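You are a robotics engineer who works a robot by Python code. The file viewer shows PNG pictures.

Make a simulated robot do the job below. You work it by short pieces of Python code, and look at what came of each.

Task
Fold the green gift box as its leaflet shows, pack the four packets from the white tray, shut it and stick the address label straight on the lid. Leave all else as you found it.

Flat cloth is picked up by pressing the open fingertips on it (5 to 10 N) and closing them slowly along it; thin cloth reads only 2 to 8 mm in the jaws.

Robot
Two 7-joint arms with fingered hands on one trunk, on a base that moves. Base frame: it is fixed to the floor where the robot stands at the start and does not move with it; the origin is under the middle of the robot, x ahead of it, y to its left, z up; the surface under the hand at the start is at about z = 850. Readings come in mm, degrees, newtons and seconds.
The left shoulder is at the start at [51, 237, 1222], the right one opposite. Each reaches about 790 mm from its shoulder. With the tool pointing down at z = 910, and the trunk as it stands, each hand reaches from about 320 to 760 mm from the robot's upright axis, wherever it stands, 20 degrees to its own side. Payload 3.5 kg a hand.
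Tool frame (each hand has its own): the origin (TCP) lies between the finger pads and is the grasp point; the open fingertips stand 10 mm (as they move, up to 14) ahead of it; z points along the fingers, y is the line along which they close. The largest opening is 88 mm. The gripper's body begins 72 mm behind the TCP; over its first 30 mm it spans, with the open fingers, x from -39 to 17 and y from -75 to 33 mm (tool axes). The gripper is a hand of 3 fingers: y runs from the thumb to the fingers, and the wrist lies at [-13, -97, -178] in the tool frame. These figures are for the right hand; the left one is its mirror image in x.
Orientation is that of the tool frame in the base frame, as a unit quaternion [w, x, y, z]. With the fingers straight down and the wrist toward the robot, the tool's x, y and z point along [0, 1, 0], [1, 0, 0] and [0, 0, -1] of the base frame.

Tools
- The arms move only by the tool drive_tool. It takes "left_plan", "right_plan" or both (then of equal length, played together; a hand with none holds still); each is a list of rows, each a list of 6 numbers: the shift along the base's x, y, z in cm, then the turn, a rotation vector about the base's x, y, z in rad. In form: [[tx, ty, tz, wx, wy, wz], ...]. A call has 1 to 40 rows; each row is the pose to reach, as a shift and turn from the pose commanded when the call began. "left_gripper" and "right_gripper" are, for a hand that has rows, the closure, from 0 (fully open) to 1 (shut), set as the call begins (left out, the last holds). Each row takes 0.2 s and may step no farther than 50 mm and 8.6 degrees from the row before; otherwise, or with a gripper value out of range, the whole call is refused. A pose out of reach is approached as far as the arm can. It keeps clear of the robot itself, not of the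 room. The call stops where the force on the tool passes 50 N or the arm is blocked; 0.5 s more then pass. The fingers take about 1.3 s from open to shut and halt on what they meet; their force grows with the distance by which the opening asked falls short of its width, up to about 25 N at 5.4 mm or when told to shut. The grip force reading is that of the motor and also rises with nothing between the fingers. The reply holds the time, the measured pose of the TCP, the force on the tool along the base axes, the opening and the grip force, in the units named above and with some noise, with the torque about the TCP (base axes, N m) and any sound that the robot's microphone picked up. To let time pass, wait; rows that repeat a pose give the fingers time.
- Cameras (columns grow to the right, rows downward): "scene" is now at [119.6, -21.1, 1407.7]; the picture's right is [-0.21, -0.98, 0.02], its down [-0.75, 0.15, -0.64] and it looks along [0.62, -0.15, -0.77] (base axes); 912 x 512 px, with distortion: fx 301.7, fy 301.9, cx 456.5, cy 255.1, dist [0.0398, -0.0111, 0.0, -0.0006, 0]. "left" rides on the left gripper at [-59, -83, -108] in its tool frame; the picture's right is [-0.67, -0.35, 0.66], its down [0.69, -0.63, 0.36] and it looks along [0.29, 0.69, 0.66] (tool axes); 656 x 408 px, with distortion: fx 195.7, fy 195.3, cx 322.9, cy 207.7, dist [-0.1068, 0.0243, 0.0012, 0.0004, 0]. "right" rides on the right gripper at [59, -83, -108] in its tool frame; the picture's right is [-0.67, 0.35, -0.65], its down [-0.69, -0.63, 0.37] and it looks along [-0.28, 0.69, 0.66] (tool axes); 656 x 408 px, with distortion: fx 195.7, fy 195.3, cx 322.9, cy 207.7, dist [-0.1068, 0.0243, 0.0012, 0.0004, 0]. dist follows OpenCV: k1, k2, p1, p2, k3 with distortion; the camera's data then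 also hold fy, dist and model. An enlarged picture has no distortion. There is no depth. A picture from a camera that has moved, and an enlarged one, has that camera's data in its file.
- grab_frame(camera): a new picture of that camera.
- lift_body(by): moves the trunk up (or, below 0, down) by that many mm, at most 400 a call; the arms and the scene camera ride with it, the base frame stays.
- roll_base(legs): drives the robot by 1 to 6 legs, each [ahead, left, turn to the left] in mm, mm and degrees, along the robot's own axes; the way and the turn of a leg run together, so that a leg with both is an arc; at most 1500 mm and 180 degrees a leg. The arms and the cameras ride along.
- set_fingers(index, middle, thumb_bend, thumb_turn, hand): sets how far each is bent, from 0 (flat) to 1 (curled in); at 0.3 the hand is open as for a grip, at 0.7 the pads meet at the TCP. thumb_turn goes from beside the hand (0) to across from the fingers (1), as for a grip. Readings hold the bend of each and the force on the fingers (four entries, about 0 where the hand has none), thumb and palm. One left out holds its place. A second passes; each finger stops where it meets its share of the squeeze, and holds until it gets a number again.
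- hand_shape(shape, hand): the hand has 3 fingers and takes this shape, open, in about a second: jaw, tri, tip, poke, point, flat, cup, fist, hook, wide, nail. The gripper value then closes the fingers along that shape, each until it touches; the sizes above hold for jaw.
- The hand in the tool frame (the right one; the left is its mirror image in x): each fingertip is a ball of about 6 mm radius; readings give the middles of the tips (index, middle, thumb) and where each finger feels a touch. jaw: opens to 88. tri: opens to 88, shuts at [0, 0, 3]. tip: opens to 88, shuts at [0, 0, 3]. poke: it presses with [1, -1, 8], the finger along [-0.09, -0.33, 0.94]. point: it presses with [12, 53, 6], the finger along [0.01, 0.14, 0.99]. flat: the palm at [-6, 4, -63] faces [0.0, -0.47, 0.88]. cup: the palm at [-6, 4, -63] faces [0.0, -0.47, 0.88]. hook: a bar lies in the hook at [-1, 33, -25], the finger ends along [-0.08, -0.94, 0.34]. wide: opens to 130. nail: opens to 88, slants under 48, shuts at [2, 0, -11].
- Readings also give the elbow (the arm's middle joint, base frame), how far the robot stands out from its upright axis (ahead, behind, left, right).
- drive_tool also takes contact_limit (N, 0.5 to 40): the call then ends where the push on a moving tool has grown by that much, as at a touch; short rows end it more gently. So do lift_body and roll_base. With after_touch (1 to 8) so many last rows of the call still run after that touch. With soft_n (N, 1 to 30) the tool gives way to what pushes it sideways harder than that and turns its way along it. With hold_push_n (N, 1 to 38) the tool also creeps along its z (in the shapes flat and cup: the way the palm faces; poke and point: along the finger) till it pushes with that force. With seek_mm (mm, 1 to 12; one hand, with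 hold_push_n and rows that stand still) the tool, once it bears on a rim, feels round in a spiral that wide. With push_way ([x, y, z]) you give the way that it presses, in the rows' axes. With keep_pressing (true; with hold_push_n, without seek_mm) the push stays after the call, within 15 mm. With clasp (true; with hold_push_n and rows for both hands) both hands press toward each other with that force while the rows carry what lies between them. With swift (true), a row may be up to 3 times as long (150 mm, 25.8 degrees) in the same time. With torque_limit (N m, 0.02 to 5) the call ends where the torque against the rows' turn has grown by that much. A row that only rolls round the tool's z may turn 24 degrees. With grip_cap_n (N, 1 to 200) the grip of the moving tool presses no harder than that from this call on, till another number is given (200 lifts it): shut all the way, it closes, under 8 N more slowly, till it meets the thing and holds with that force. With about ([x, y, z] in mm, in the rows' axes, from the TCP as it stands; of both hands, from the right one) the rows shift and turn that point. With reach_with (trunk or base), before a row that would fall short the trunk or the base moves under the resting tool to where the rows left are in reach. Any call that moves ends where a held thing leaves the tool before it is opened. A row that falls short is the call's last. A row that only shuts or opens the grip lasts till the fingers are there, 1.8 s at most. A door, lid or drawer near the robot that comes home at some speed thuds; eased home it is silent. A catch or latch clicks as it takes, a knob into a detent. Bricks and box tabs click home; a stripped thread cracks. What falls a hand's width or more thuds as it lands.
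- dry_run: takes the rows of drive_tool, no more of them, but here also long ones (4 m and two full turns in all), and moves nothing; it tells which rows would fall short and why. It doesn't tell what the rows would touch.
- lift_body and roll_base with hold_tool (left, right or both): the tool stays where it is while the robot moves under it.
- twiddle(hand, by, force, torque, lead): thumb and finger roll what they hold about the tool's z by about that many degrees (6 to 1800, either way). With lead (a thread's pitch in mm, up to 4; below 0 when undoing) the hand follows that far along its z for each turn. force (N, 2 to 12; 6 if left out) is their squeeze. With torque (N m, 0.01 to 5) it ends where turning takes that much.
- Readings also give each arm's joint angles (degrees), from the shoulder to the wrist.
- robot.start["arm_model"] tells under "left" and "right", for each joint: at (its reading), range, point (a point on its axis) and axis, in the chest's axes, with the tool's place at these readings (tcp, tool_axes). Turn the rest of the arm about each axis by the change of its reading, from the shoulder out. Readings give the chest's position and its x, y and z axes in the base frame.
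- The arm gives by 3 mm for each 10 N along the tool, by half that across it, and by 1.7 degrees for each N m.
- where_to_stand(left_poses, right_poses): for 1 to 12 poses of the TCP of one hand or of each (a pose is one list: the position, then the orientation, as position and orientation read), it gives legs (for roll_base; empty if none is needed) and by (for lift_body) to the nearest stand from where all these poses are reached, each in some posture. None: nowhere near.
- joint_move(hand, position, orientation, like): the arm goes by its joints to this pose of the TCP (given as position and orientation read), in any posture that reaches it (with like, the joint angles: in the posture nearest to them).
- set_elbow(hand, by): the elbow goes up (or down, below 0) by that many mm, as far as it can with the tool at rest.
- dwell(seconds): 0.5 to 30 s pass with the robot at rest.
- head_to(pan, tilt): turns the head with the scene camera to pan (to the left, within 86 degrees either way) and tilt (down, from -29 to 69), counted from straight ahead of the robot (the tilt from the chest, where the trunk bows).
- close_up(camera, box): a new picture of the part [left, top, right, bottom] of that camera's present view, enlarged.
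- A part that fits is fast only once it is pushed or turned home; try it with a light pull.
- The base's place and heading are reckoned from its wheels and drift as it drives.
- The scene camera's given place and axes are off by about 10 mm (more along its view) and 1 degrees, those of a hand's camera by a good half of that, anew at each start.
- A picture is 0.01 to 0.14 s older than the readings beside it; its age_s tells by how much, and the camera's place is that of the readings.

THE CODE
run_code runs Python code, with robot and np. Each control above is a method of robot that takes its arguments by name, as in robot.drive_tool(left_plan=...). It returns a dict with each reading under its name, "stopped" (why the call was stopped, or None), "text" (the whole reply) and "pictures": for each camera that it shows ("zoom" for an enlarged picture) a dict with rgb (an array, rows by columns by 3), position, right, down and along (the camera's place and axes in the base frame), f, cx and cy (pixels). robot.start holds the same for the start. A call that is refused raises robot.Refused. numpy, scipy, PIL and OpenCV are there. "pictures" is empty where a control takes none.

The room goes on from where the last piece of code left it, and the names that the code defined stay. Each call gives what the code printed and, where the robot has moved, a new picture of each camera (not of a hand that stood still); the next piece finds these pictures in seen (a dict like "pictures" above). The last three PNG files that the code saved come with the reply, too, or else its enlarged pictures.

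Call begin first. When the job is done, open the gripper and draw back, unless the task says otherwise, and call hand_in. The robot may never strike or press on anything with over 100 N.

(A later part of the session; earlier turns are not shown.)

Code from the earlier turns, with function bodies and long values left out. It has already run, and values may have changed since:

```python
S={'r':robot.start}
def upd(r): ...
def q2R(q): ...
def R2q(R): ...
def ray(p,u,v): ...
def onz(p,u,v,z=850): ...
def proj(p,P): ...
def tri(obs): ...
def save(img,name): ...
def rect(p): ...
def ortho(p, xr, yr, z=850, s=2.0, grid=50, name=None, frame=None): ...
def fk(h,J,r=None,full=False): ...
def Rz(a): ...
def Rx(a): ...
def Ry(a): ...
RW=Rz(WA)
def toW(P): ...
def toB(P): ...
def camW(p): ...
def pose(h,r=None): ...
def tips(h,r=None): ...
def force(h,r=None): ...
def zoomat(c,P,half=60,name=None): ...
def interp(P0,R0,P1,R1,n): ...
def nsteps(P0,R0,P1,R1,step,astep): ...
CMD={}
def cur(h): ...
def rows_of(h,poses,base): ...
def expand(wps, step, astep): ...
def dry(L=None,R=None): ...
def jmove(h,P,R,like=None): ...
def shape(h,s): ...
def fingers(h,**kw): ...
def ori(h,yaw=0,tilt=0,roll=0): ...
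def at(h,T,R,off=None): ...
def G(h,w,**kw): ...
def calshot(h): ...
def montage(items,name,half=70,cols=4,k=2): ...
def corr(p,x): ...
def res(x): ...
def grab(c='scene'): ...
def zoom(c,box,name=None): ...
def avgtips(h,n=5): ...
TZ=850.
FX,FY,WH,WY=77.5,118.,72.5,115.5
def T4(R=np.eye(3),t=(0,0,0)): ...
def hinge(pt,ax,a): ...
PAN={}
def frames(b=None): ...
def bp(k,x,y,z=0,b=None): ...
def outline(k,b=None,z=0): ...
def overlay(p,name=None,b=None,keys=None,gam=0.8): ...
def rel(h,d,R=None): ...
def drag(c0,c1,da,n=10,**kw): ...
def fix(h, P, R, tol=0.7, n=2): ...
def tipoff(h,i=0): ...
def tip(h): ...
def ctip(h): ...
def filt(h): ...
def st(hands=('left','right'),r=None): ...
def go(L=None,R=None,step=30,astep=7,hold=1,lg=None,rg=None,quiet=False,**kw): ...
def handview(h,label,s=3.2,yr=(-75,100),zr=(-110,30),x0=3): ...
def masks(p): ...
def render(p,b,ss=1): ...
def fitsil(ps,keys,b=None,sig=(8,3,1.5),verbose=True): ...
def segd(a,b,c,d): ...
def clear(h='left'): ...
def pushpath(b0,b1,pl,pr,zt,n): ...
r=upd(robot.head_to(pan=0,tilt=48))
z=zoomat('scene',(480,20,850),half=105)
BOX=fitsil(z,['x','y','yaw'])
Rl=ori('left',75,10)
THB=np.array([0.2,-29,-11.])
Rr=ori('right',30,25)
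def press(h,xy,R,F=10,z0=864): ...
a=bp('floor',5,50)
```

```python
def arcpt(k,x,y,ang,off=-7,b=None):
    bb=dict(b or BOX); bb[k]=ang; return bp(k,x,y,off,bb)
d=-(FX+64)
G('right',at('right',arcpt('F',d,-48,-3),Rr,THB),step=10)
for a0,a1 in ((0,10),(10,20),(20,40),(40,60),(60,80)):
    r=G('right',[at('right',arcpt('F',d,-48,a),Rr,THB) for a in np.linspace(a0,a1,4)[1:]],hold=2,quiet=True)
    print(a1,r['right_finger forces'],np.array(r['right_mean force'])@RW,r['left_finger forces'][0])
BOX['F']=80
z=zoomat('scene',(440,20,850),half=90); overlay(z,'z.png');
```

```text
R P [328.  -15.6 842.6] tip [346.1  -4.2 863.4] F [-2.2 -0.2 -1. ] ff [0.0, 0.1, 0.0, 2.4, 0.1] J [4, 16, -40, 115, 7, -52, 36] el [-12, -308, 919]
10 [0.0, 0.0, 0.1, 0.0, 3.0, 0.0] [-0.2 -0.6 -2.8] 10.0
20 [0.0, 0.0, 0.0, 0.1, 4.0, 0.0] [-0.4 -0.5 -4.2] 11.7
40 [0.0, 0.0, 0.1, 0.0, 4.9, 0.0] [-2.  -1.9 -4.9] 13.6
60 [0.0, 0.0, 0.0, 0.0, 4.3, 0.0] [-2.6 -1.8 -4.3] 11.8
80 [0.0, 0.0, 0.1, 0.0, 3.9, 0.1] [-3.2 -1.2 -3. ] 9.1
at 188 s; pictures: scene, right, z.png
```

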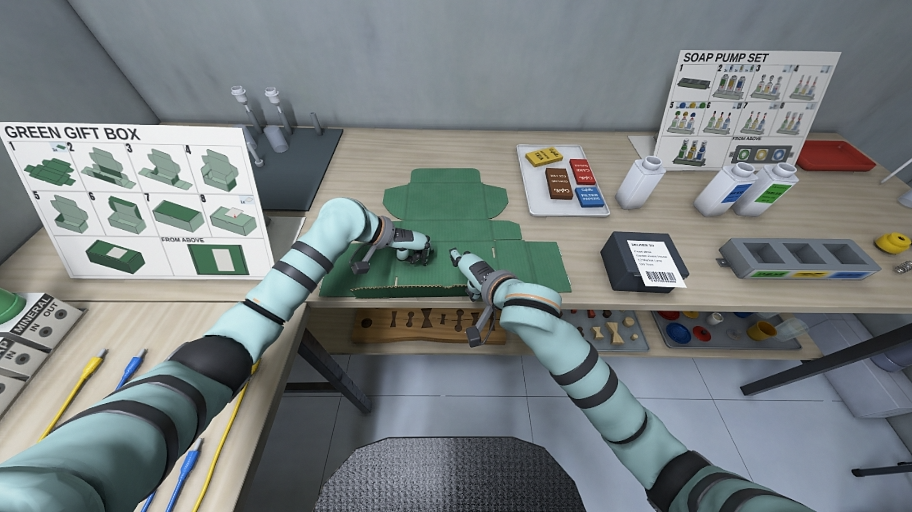

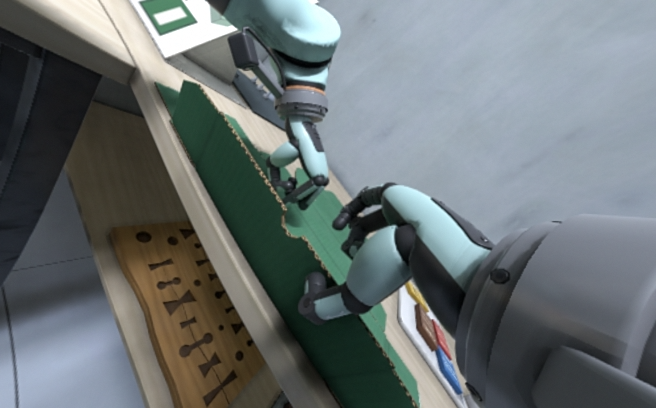

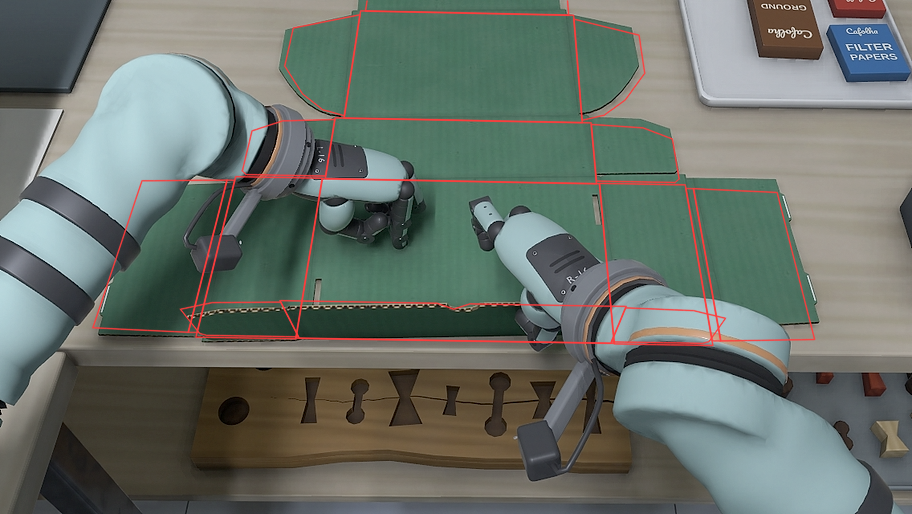

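```python
BOX.update(yaw=2,x=444); BOX=fitsil(z,['x','y','yaw'])
pr=grab('right')
for a in (70,60,50,40):
    r=G('right',at('right',arcpt('F',d,-48,a),Rr,THB),hold=2,quiet=True); print(a,r['right_finger forces'][4])
G('right',at('right',arcpt('F',d-25,-48,40),Rr,THB),quiet=True)
G('right',at('right',(330,-170,950),Rr,THB),quiet=True)
z=zoomat('scene',(440,20,850),half=90); BOX['F']=55; BOX=fitsil(z,['F']); overlay(z,'z.png');
```

```text
{'x': 447.8, 'y': 14.3, 'yaw': 2.4}
70 2.5
60 1.5
50 1.3
40 0.0
{'F': 48.8}
at 196 s; pictures: scene, right, z.png
```

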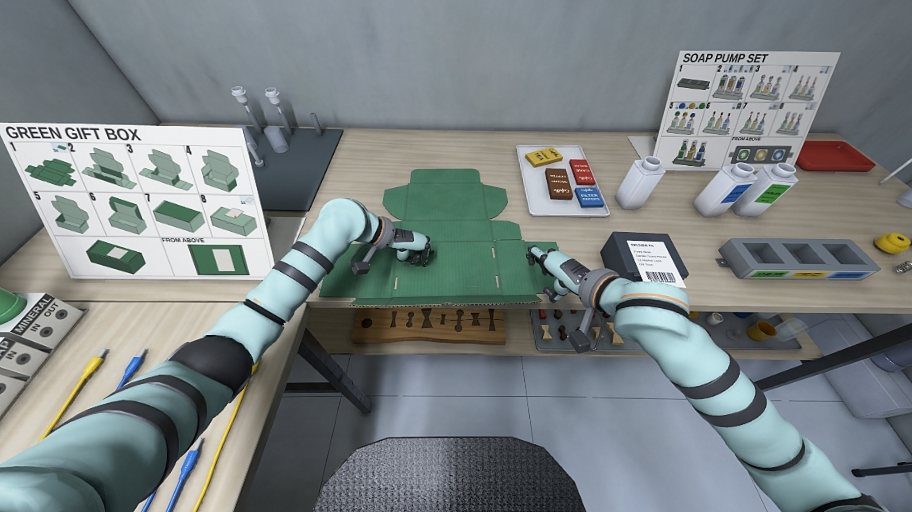

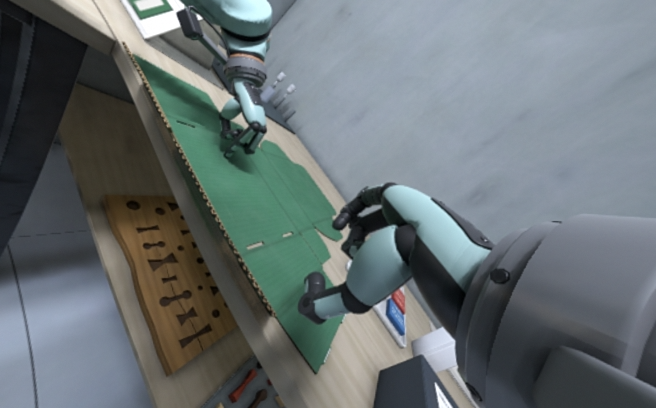

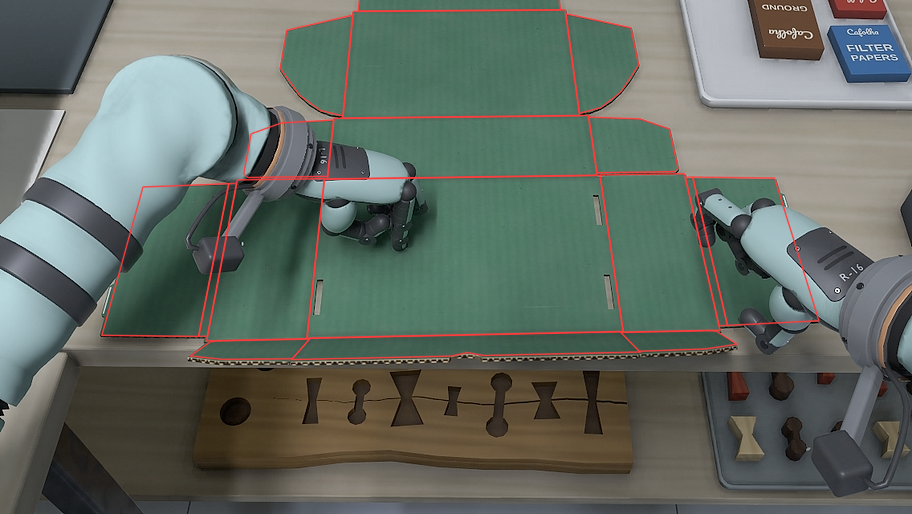

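```python
r=fingers('right',index=0.0); upd(robot.dwell(seconds=0.5)); print(S['r']['right_fingertips'])
Rr=ori('right',10,3)
e=bp('iR',-72.5,-240); print(e)
def tat(P,R=None): return at('right',P,Rr if R is None else R,THB)
G('right',tat((e[0]-14,e[1],900)),quiet=True)
G('right',tat((e[0]-14,e[1],864)))
for zz in (858,856,854.5):
    r=G('right',tat((e[0]-14,e[1],zz)),step=3,hold=2,quiet=True); print(zz,r['right_finger forces'],np.array(r['right_mean force'])@RW)
zoomat('right',e,half=40,name='z.png');
```

```text
right [[7.8, 60.2, -10.4], [-7.9, -3.5, -38.8], [1.2, -28.0, -12.6]] [0.24, 0.93, 0.38, 1.0] [0.0, 0.0, 0.1, 0.0, 0.0, 0.0]
[[8.7, 68.9, -13.6], [-7.9, -3.5, -38.8], [1.2, -28.0, -12.6]]
[ 385.4 -228.6  851. ]
R P [ 399.  -223.4  854.3] tip [ 476.  -199.9  880.6] F [-0.5 -0.3  0.5] ff [0.0, 0.0, 0.0, 0.0, 0.1] J [15, 35, -21, 112, 44, -82, 49] el [55, -400, 972]
858 [0.0, 0.1, 0.0, 0.1, 0.0, 0.0] [-0.1  0.5 -0.4]
856 [0.0, 0.0, 0.0, 0.0, 0.1, 0.1] [ 0.2 -0.1 -0.1]
854.5 [0.0, 0.0, 0.1, 0.1, 3.8, 0.0] [-0.8 -0.7  3.4]
at 202 s; pictures: scene, right, z.png
```

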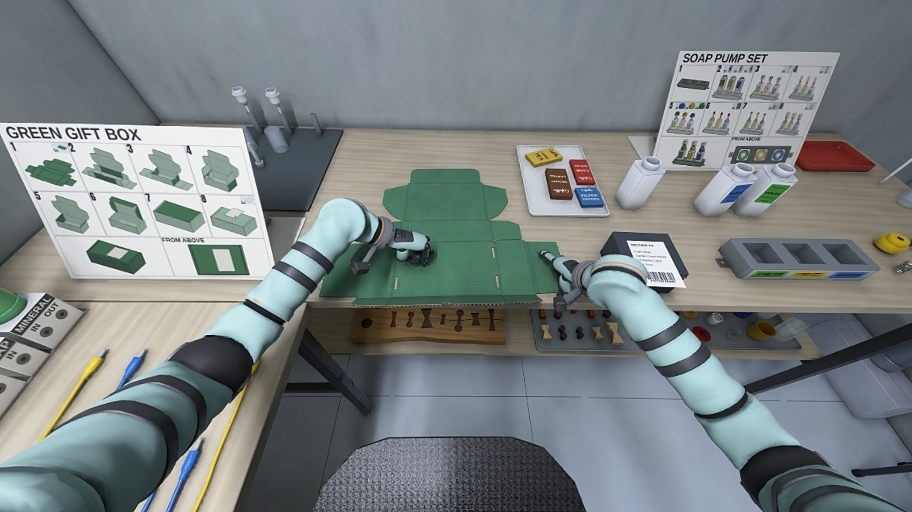

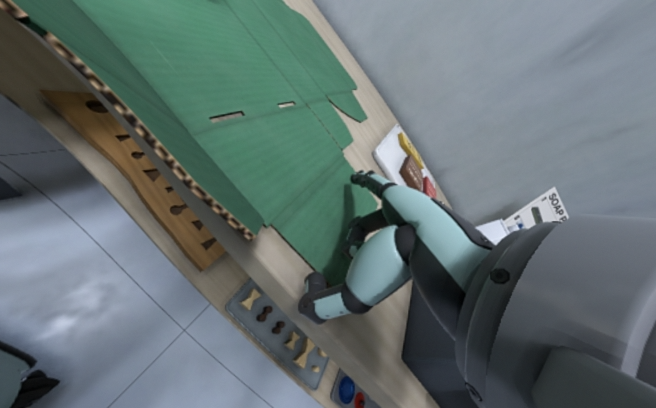

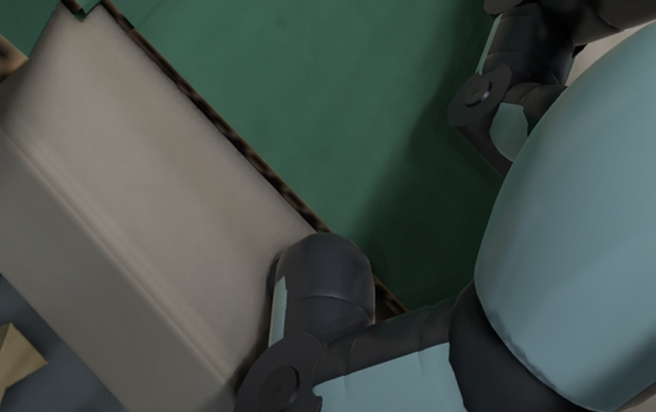

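```python
ims=[]
for dx in (-8,-5,-3,-1,1):
    r=G('right',tat((e[0]+dx,e[1],855)),step=2,hold=2,quiet=True); print(dx,r['right_finger forces'],np.array(r['right_mean force'])@RW,pose('right')[0]-cur('right')[0])
    ims.append(zoomat('right',e,half=34)['rgb'])
for dz in (3,8):
    r=G('right',tat((e[0]+1,e[1],855+dz)),step=2,hold=2,quiet=True); print(dz,r['right_finger forces'],np.array(r['right_mean force'])@RW)
ims.append(zoomat('right',e,half=34)['rgb'])
def tile(ims,cols,name,gam=0.6):
    ims=list(ims)
    while len(ims)%cols: ims.append(ims[0]*0)
    a=np.vstack([np.hstack(ims[i:i+cols]) for i in range(0,len(ims),cols)]); save(255*(a/255.)**gam,name)
tile([i[60:360,150:520] for i in ims],3,'z.png')
```

```text
-8 [0.0, 0.0, 0.1, 0.0, 4.6, 0.0] [-2.7 -0.7  3. ] [0.9 0.7 1.2]
-5 [0.0, 0.0, 0.0, 0.0, 4.4, 0.1] [-2.5  0.4  3.6] [-0.3 -0.4  1.6]
-3 [0.1, 0.0, 0.0, 0.1, 4.5, 0.0] [-2.   0.   1.5] [-0.2 -1.7  2.6]
-1 [0.0, 0.0, 0.0, 0.0, 4.6, 0.0] [-2.8 -0.   3.7] [-0.6 -0.1  1.1]
1 [0.0, 0.1, 0.0, 0.1, 4.8, 0.0] [-2.7 -0.   3.7] [ 0.2 -0.8  0.8]
3 [0.1, 0.1, 0.0, 0.1, 1.7, 0.0] [-1.8 -0.5  0.3]
8 [0.0, 0.0, 0.0, 0.0, 0.1, 0.0] [ 0.1 -0.2 -0.1]
at 210 s; pictures: scene, right, z.png
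```

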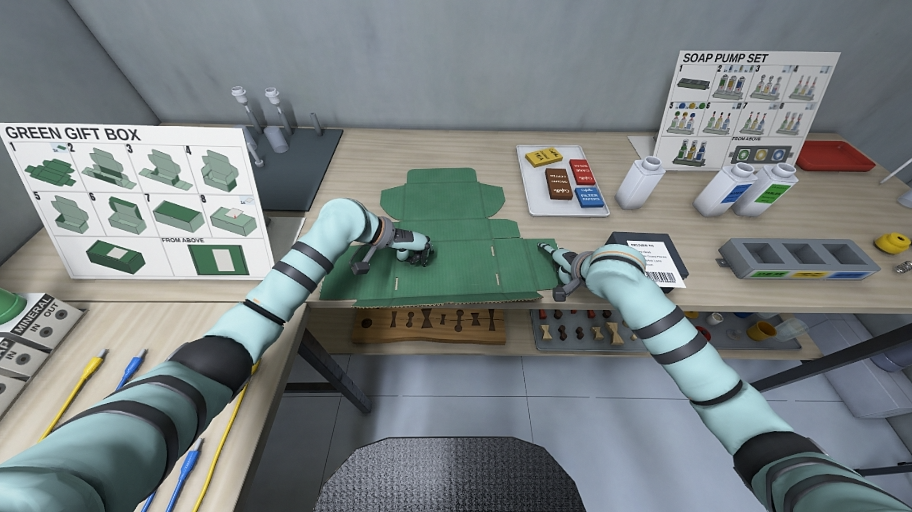

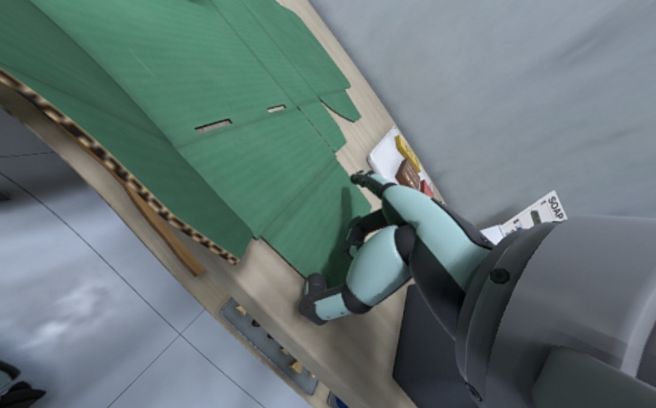

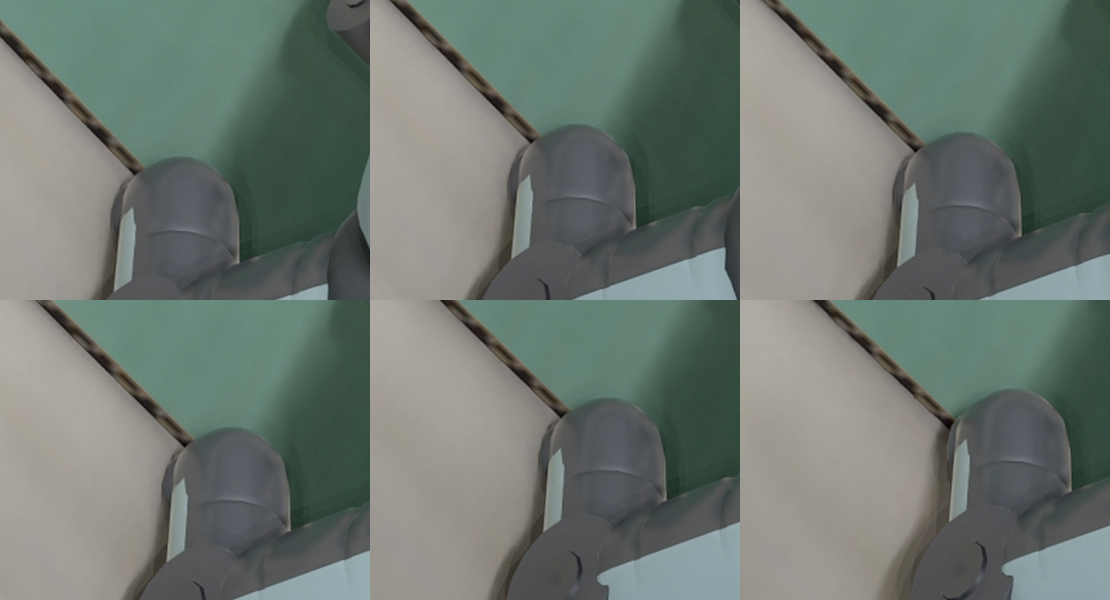

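```python
go(L=rel('left',(0,0,30)),R=rel('right',(-5,0,40)),quiet=True)
go(L=rel('left',(-60,60,120)),R=rel('right',(-20,0,120)),quiet=True)
r=upd(robot.roll_base(legs=[[85,0,0]])); CMD.clear(); print(r['robot x, y, heading'],r['stopped'],toW(r['robot x, y, heading']))
shape('left','jaw'); shape('right','flat')
fingers('right',index=0.0,middle=0.0,thumb_bend=0.3,thumb_turn=1.0); upd(robot.dwell(seconds=1)); print(S['r']['right_fingertips'])
upd(robot.head_to(pan=0,tilt=52))
z=zoomat('scene',(500,20,850),half=115); BOX['yaw']=4.5; BOX=fitsil(z,['x','y','yaw','F']); overlay(z,'z.png');
```

```text
[207.7, 243.9, -14.4] None [ 16.6  -3.5 -14.4]
left jaw [[-5.7, 48.2, 2.5], [10.5, 45.2, 3.4], [0.7, -46.9, 1.2]] [0.32, 0.35, 0.35, 0.98]
right flat [[9.8, 81.2, -22.1], [-10.3, 83.8, -12.2], [41.7, 42.7, -38.9]] [0.0, 0.04, 0.34, 0.14]
right [[9.8, 81.2, -22.1], [-9.5, 88.5, -17.7], [66.0, -13.4, -18.5]] [0.0, 0.0, 0.32, 0.38] [0.0, 0.0, 0.0, 0.1, 0.0, 0.0]
[[9.8, 81.2, -22.1], [-9.5, 88.5, -17.7], [35.0, -50.7, -3.3]]
{'x': 450.0, 'y': 15.5, 'yaw': 4.2, 'F': 49.4}
at 219 s; pictures: scene, right, left, z.png
```

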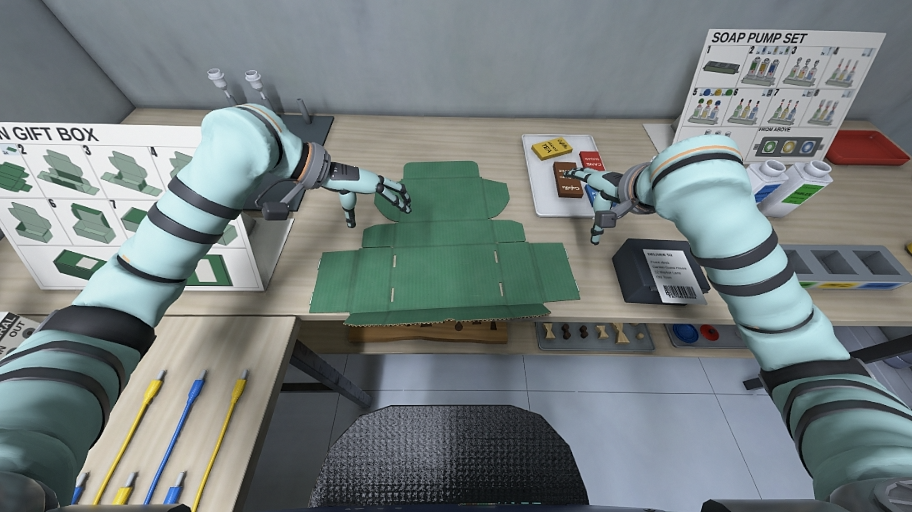

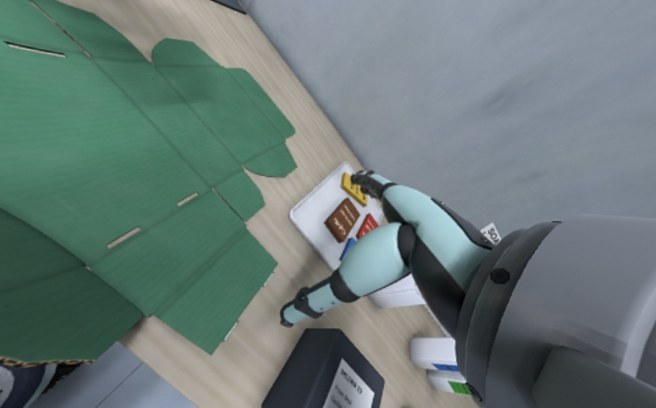

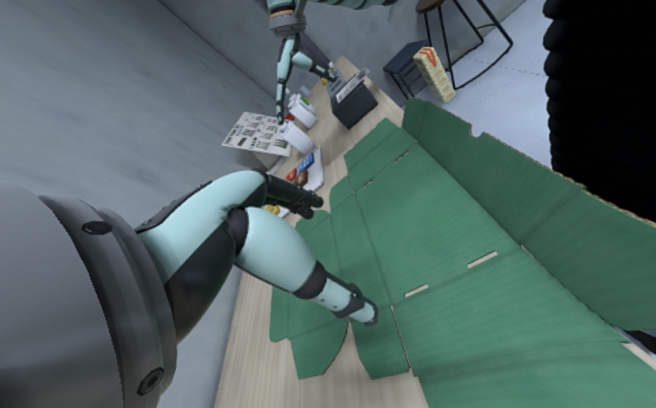

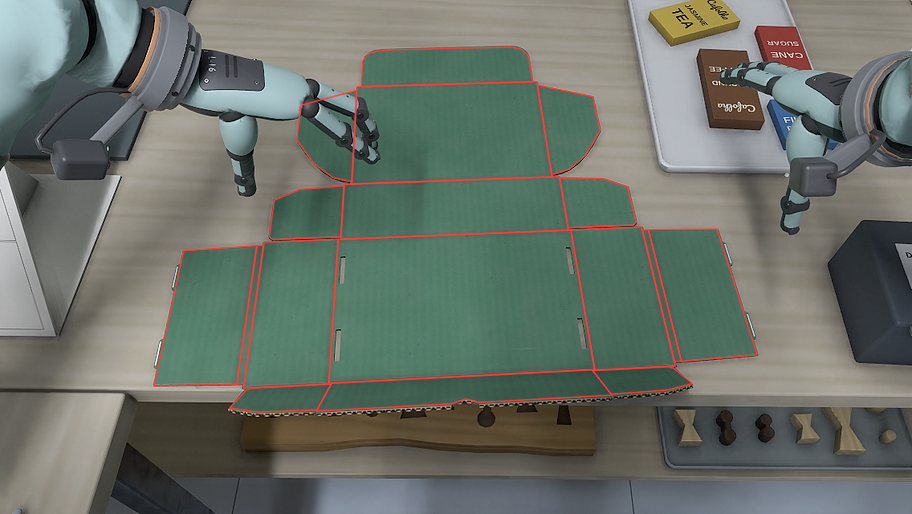

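```python
def frames(b=None):
    b=b or BOX; Fm={'floor':T4(Rz(b['yaw']),(b['x'],b['y'],TZ+1+b.get('dz',0)))@hinge((-FX,0),(0,-1,0),b.get('pitch',0))}
    for k,(par,pt,ax,o) in PAN.items():
        if par: Fm[k]=Fm[par]@hinge(pt,ax,b[k])
    return Fm
BOX['pitch']=0.
def bori(h,yaw=0,tilt=0,roll=0): return Rz(BOX['yaw'])@ori(h,yaw,tilt,roll)
def bw(x,y,z): return Rz(BOX['yaw'])@np.array([x,y,0.])+np.array([BOX['x'],BOX['y'],TZ+z])
def wb(P): return Rz(-BOX['yaw'])@(np.array(P)-np.array([BOX['x'],BOX['y'],TZ]))
Rl=bori('left',90,0); JO=np.array([-2,0,2.])
G('left',at('left',arcpt('F',-FX-60,35,49,7)+[0,0,40],Rl,JO)); clear()
B0=dict(BOX)
for a0,a1 in ((60,45),(45,30),(30,15)):
    r=G('left',[at('left',arcpt('F',-FX-60,35,a,7,B0),Rl,JO) for a in np.linspace(a0,a1,5)],hold=2,step=15)
z=zoomat('scene',(500,20,900),half=125); BOX['pitch']=22; BOX['F']=38; BOX['B']=-4; BOX['lid']=-2
BOX=fitsil(z,['x','y','yaw','pitch','B']); overlay(z,'z.png');
```

```text
L P [339.   41.6 940.3] tip [337.9  -7.4 938. ] F [ 0.4 -0.9 -0.4] ff [0.0, 0.0, 0.1, 0.0, 0.0] J [35, 34, -40, 125, 92, -96, 14] el [222, 375, 1010]
leaflet clearance (axis) 227 elbow [ 222.8  375.4 1009.8] wrist [ 341.   137.7 1119.6]
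L P [334.1  43.  900.1] tip [332.6  -5.9 897.8] F [-0.   0.2  0.2] ff [0.6, 0.1, 0.0, 0.0, 0.0] J [30, 33, -41, 122, 86, -92, 6] el [197, 378, 990]
L P [324.7  40.7 889.7] tip [323.2  -8.2 887.5] F [1.  0.3 1.2] ff [1.6, 0.1, 0.0, 0.1, 0.0] J [27, 32, -42, 123, 84, -92, 6] el [185, 372, 984]
L P [315.8  40.5 875.7] tip [314.7  -9.1 873.7] F [0.8 0.3 1.9] ff [2.0, 0.0, 0.0, 0.0, 0.1] J [25, 32, -42, 123, 82, -91, 4] el [174, 374, 978]
{'x': 435.9, 'y': 13.1, 'yaw': 4.7, 'pitch': 6.0, 'B': -6.4}
at 226 s; pictures: scene, left, z.png
```

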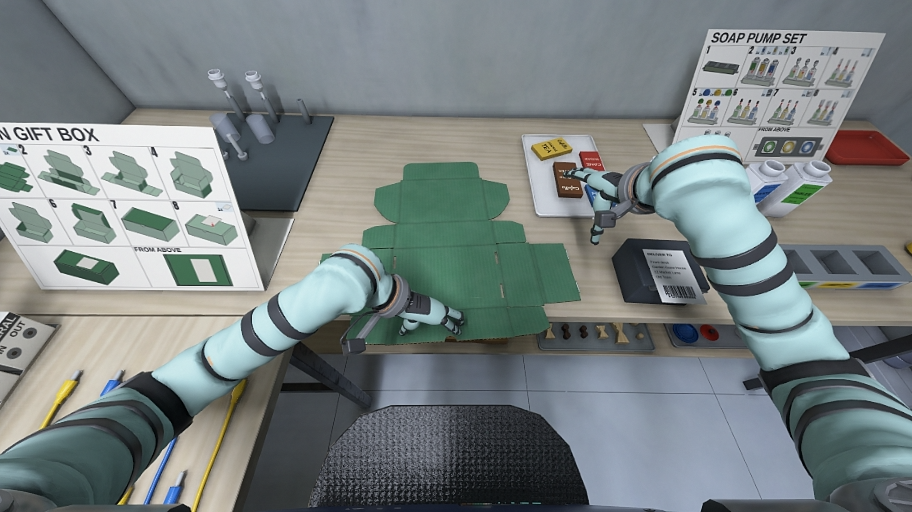

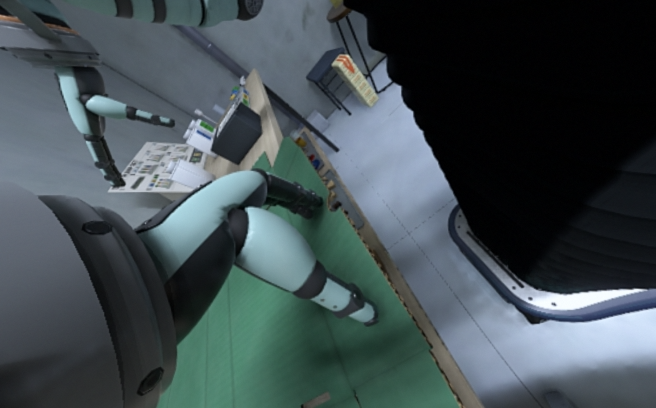

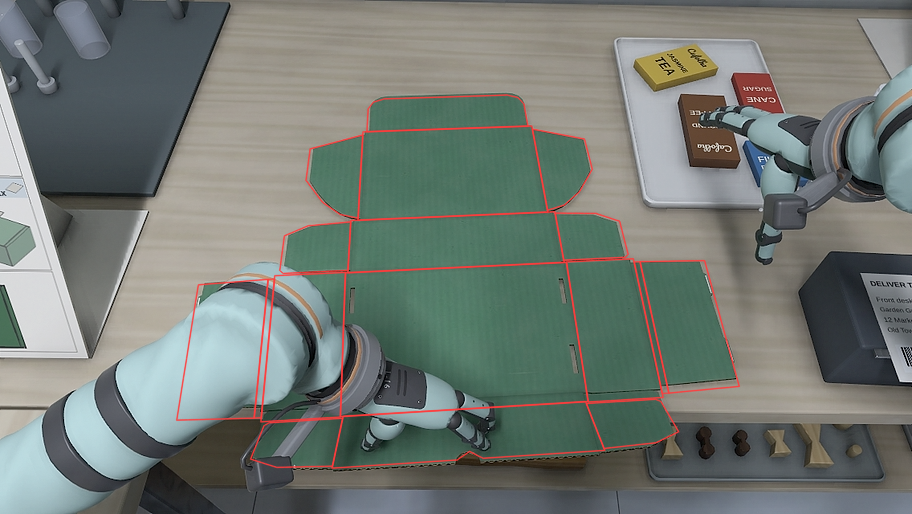

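```python
BOX.update(B0); BOX['F']=17
BOX=fitsil(z,['x','y','yaw','F']); overlay(z,'z.png')
zr=zoom('right',[0,60,400,400],'z2.png')
```

```text
{'x': 445.4, 'y': 13.9, 'yaw': 4.4, 'F': 20.4}
at 226 s; pictures: z.png, z2.png
```

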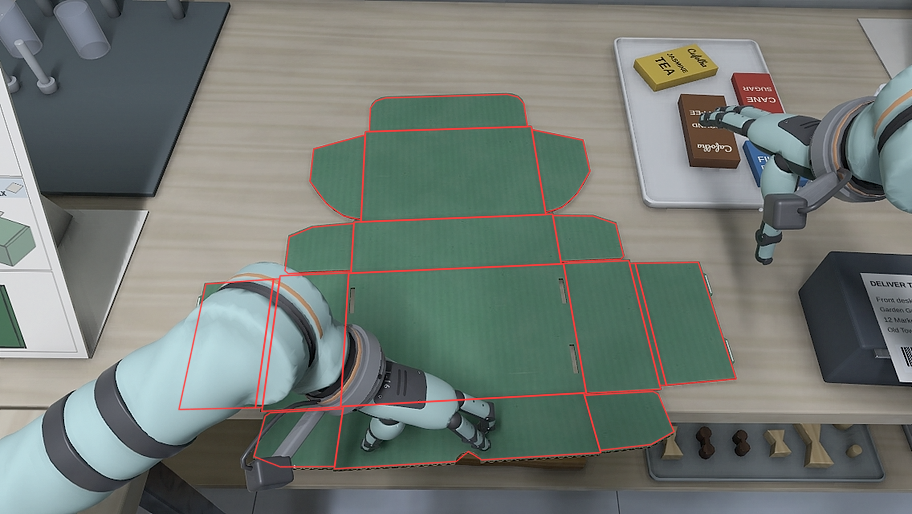

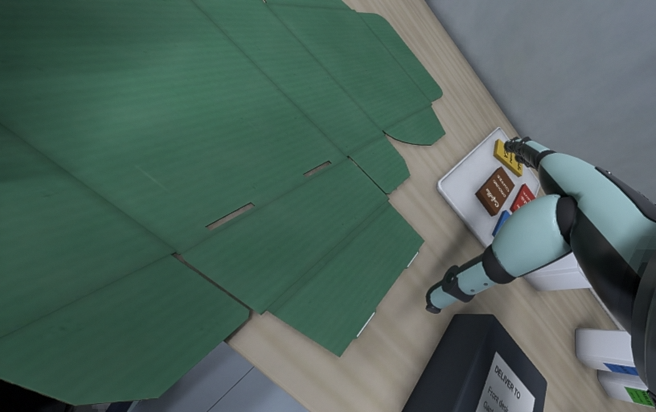

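```python
for a in (9,3):
    r=G('left',at('left',arcpt('F',-FX-60,35,a,7,B0),Rl,JO),hold=2,step=5)
z=zoomat('scene',(500,20,900),half=125); zr=zoom('right',[0,60,400,400],'z2.png')
BOX['F']=5;BOX['pitch']=2
BOX=fitsil([z,zr],['x','y','yaw','F','pitch','B']); overlay(z,'z.png'); overlay(zr,'z2.png');
```

```text
L P [314.9  40.3 869.9] tip [313.6  -9.3 867.9] F [ 0.4 -0.1  1.8] ff [0.0, 2.1, 0.0, 0.1, 0.0] J [24, 32, -43, 123, 81, -90, 3] el [171, 373, 973]
L P [313.   39.3 865.6] tip [311.9 -10.3 863.7] F [0.4 0.3 2.1] ff [0.0, 2.7, 0.1, 0.1, 0.0] J [23, 31, -43, 122, 80, -89, 2] el [167, 373, 970]
{'x': 446.2, 'y': 9.6, 'yaw': 4.6, 'F': 0.3, 'pitch': 0.0, 'B': -0.2}
at 229 s; pictures: scene, left, z.png, z2.png
```

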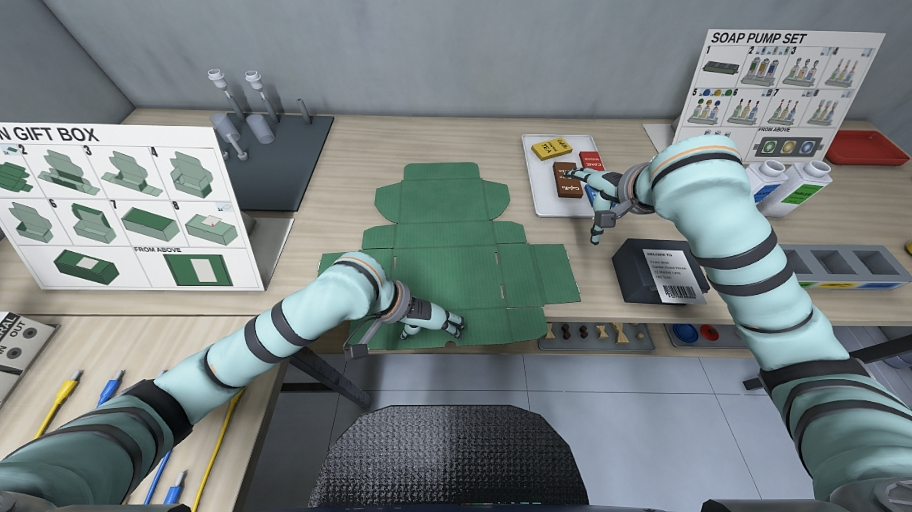

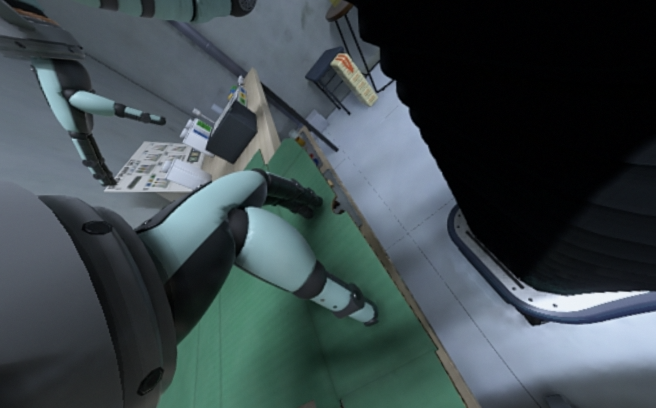

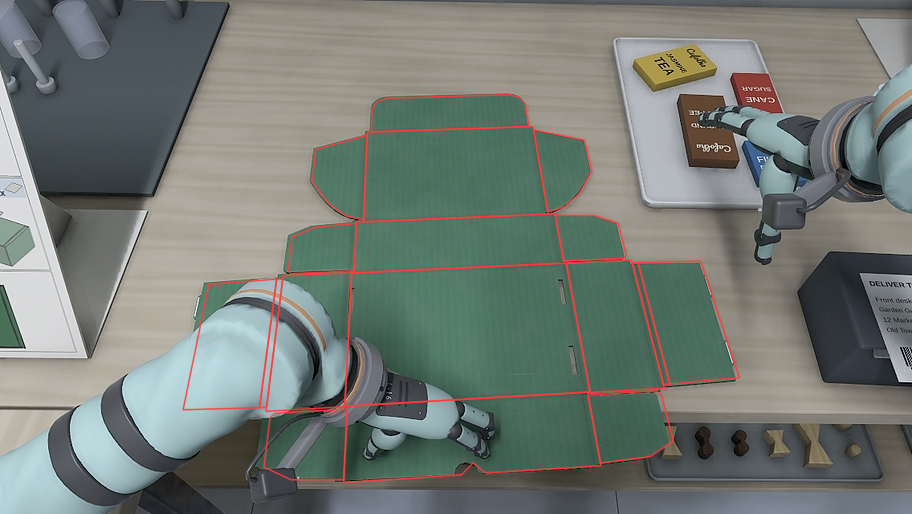

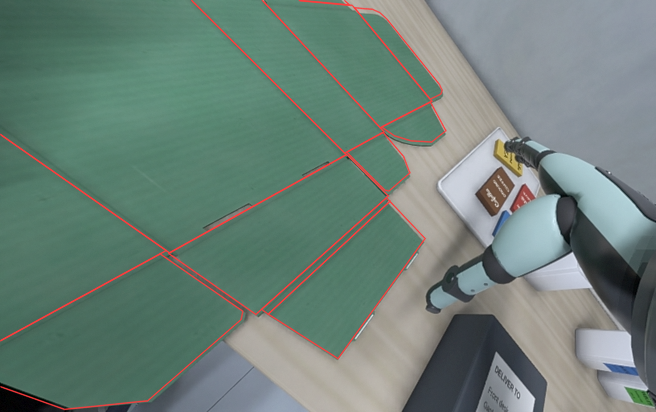

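```python
for a in (10,17,24,31,38,50):
    r=G('left',at('left',arcpt('F',-FX-60,35,a,7,B0),Rl,JO),hold=2,step=5,quiet=True); print(a,r['left_finger forces'])
G('left',at('left',bw(-40,150,160),Rl,JO),quiet=True)
z=zoomat('scene',(500,20,850),half=115); BOX.update(pitch=0,B=0,F=25)
BOX=fitsil(z,['x','y','yaw','F']); overlay(z,'z.png');
```

```text
10 [0.2, 0.3, 0.0, 0.1, 0.1, 0.1]
17 [0.0, 0.0, 0.0, 0.0, 0.0, 0.0]
24 [0.0, 0.1, 0.1, 0.1, 0.0, 0.0]
31 [0.1, 0.0, 0.0, 0.1, 0.0, 0.0]
38 [0.1, 0.0, 0.1, 0.0, 0.0, 0.0]
50 [0.0, 0.0, 0.0, 0.0, 0.0, 0.1]
{'x': 444.9, 'y': 14.3, 'yaw': 4.1, 'F': 16.6}
at 236 s; pictures: scene, left, z.png
```

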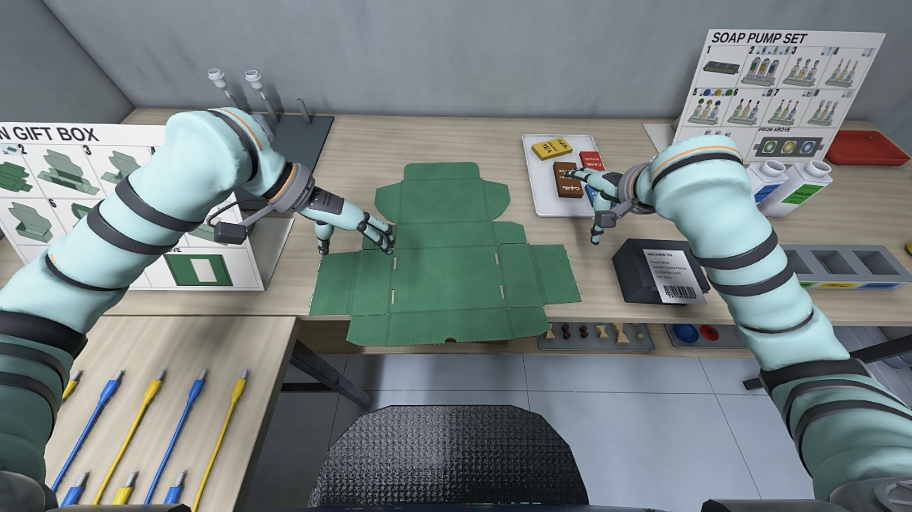

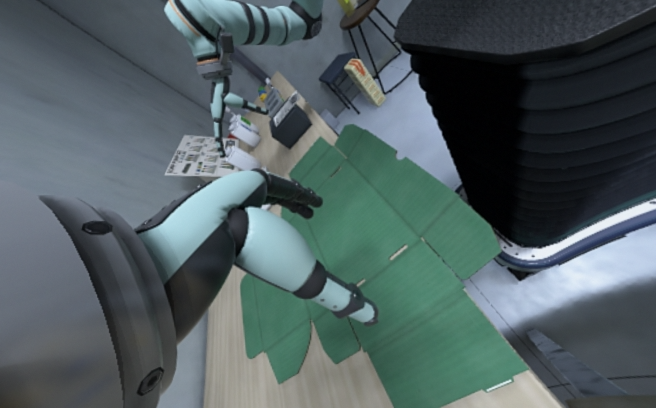

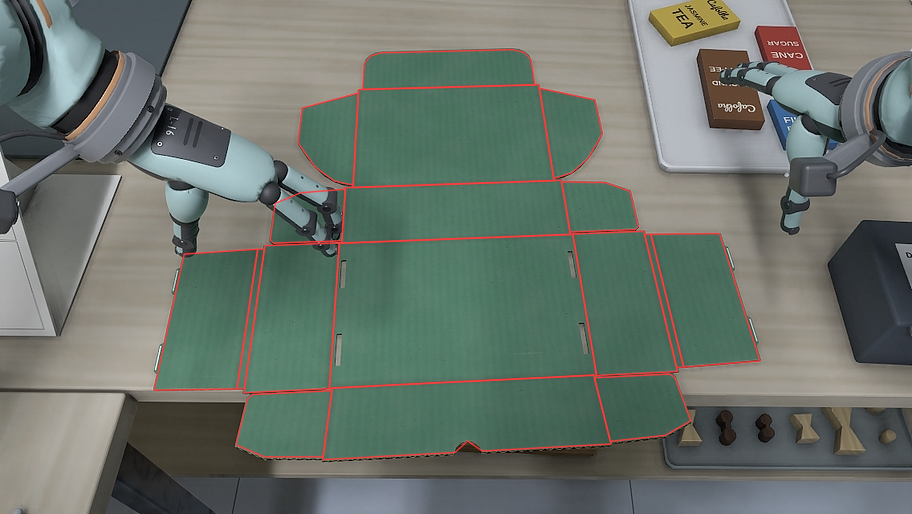

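```python
r=upd(robot.roll_base(legs=[[-80,0,0]])); CMD.clear(); print(toW(r['robot x, y, heading']))
shape('right','nail'); G('right',cur('right'),rg=0.5,hold=5,quiet=True); fingers('right',index=1.0)
def press2(h,P,R,off,F=12,z0=866):
    G(h,at(h,(P[0],P[1],z0),R,off),quiet=True)
    z_=857.
    for i in range(8):
        r=G(h,at(h,(P[0],P[1],z_),R,off),step=3,hold=2,quiet=True)
        f=(np.array(r[h+'_mean force'])@RW)[2]
        if f>F*0.85: break
        z_-=min(3,max(0.7,(F-f)/3))
    st(h); return z_
Rl=bori('left',90,0)
G('left',at('left',bw(8,70,40),Rl,JO),quiet=True); press2('left',bw(8,70,0),Rl,JO,F=18); clear()
Rr=bori('right',15,18)
G('right',[tat(bw(-120,-100,130)),tat(bw(-168,-50,60))],quiet=True)
G('right',tat(bw(-168,-50,7)),step=15); print(wb(tips('right')[0]),wb(tips('right')[2]))
```

```text
[-67.5   1.  -14.2]
right nail [[1.1, 48.7, 2.1], [-7.5, -2.5, -35.9], [-0.1, -49.7, 0.6]] [0.3, 0.9, 0.34, 0.98]
right [[4.4, -3.8, -23.3], [-7.5, -3.6, -40.1], [1.7, -28.0, -10.9]] [0.83, 0.93, 0.38, 1.0] [0.1, 0.1, 0.1, 0.0, 0.0, 0.0]
L P [448.7  86.3 859.4] tip [447.4  36.6 858.6] F [-3.2  4.2 16.5] ff [0.0, 15.8, 0.0, 1.3, 0.0] J [46, 23, -31, 69, 99, -89, -33] el [195, 313, 1032]
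leaflet clearance (axis) 196 elbow [ 193.4  315.1 1030.7] wrist [ 451.6  189.4 1039.2]
R P [311.2 -36.5 855. ] tip [292.  -38.7 900.9] F [ 0.1 -0.9  0.1] ff [0.0, 0.1, 0.1, 0.0, 0.0] J [14, 26, -52, 122, 7, -79, 72] el [45, -349, 942]
[-156.3  -42.1   50.9] [-166.4  -47.2    6.5]
at 256 s; pictures: scene, right, left
```

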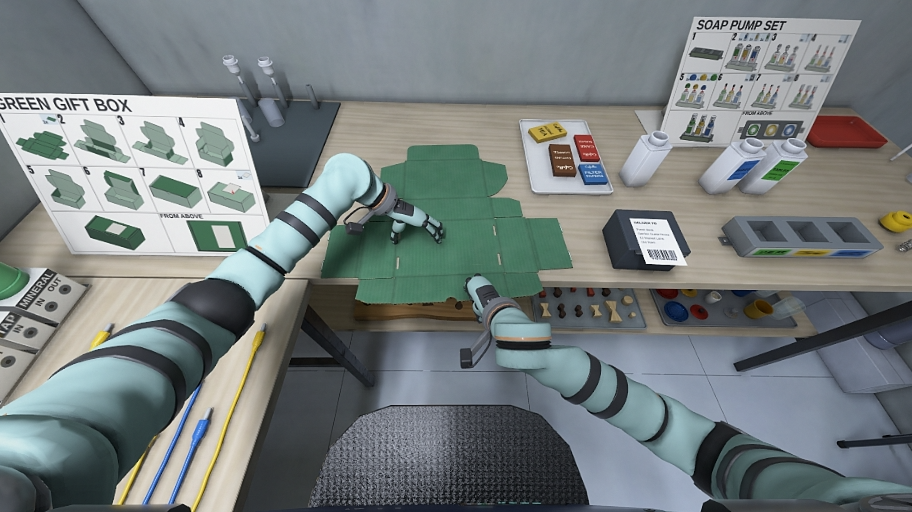

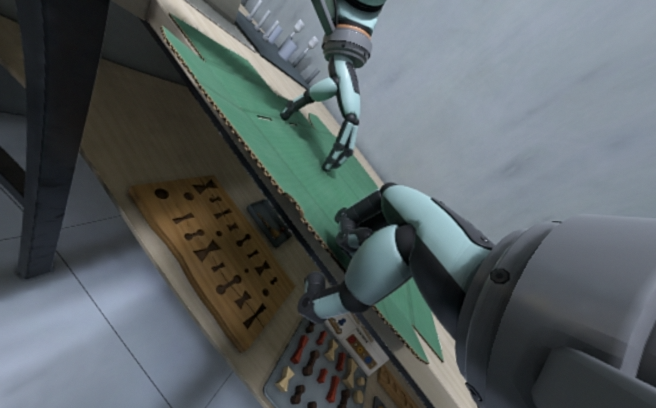

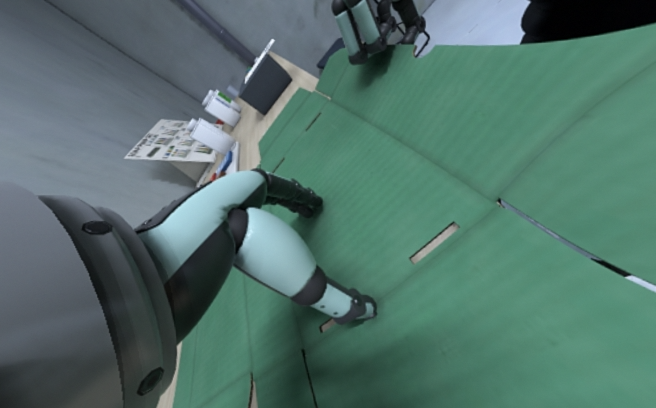

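```python
P,R=cur('left'); G('left',(P,bori('left',90,1.2)),hold=2)
d=-(FX+65)
G('right',tat(bw(-146,-50,7)),step=10,quiet=True)
for a0,a1 in ((12,25),(25,40),(40,60),(60,80),(80,95),(95,110),(110,122)):
    r=G('right',[tat(arcpt('F',d,-50,a)) for a in np.linspace(a0,a1,4)[1:]],hold=2,quiet=True)
    print(a1,r['right_finger forces'],np.array(r['right_mean force'])@RW,r['left_finger forces'])
BOX['F']=120
z=zoomat('scene',(450,20,850),half=85); BOX=fitsil(z,['x','y','yaw']); overlay(z,'z.png');
```

```text
L P [450.8  85.7 861.1] tip [449.4  36.1 860.4] F [-2.9  1.2 17.2] ff [0.0, 8.8, 0.0, 8.3, 0.0] J [47, 23, -31, 69, 99, -89, -34] el [194, 315, 1030]
25 [0.0, 0.0, 0.0, 0.0, 1.0, 0.0] [-0.5 -0.3 -1.1] [0.0, 8.6, 0.0, 0.0, 8.9, 0.0]
40 [0.0, 0.0, 0.0, 0.1, 2.2, 0.0] [-1.2 -0.7 -1.5] [0.1, 7.4, 0.1, 0.1, 9.9, 0.0]
60 [0.0, 0.0, 0.0, 0.0, 3.9, 0.1] [-2.7 -1.7 -3.1] [0.1, 7.6, 0.0, 0.0, 10.1, 0.0]
80 [0.1, 0.0, 0.0, 0.1, 3.7, 0.0] [-3.2 -1.1 -2.8] [0.0, 7.4, 0.0, 0.0, 9.4, 0.0]
95 [0.0, 0.0, 0.0, 0.0, 3.6, 0.1] [-4.1 -0.1 -1.5] [0.1, 5.1, 0.0, 0.0, 12.2, 0.1]
110 [0.1, 0.0, 0.0, 0.1, 3.4, 0.1] [-4.  -0.  -0.4] [0.0, 6.2, 0.0, 0.0, 9.9, 0.0]
122 [0.0, 0.1, 0.0, 0.0, 3.7, 0.0] [-4.  -0.4  0.4] [0.0, 8.3, 0.0, 0.0, 8.2, 0.0]
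{'x': 447.8, 'y': 13.2, 'yaw': 5.4}
at 269 s; pictures: scene, right, z.png
```

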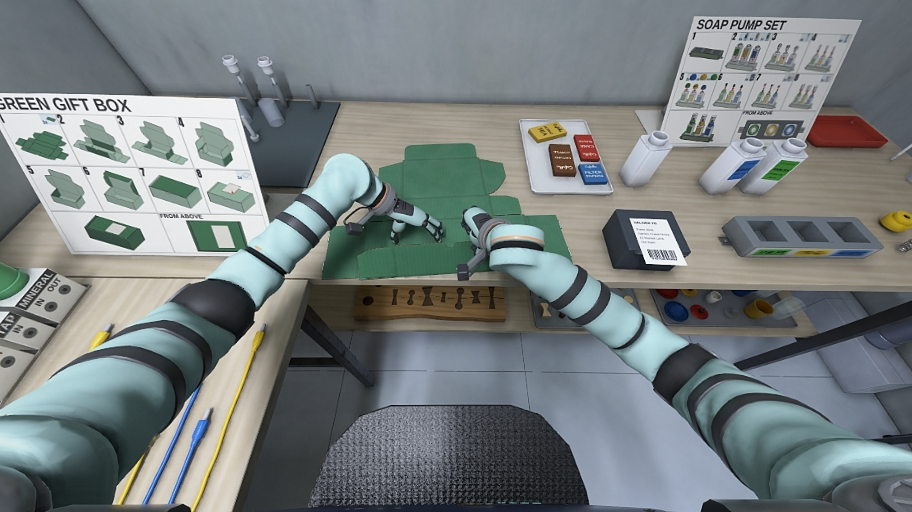

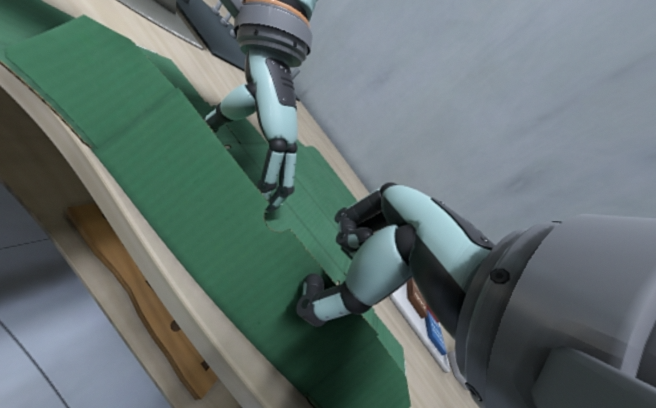

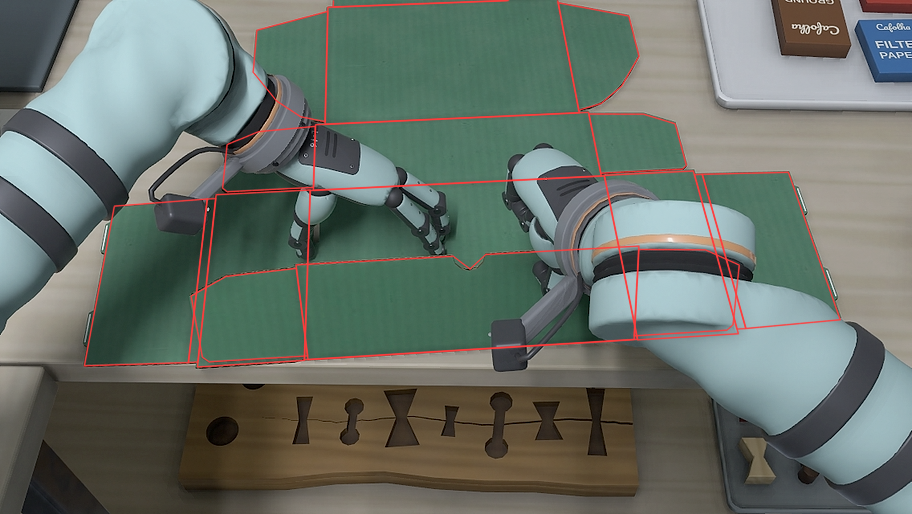

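```python
for a in (115,108,100,92,84,76,66):
    r=G('right',tat(arcpt('F',d,-50,a)),hold=2,quiet=True); print(a,r['right_finger forces'][4])
G('right',[tat(bw(-120,-50,110)),tat(bw(-90,-200,130))],quiet=True)
z=zoomat('scene',(450,20,850),half=85); BOX['F']=88; overlay(z,'z.png'); zr=grab('right'); overlay(zr,'z2.png');
```

```text
115 3.0
108 1.5
100 0.9
92 0.7
84 0.0
76 0.1
66 0.0
at 281 s; pictures: scene, right, z.png, z2.png
```

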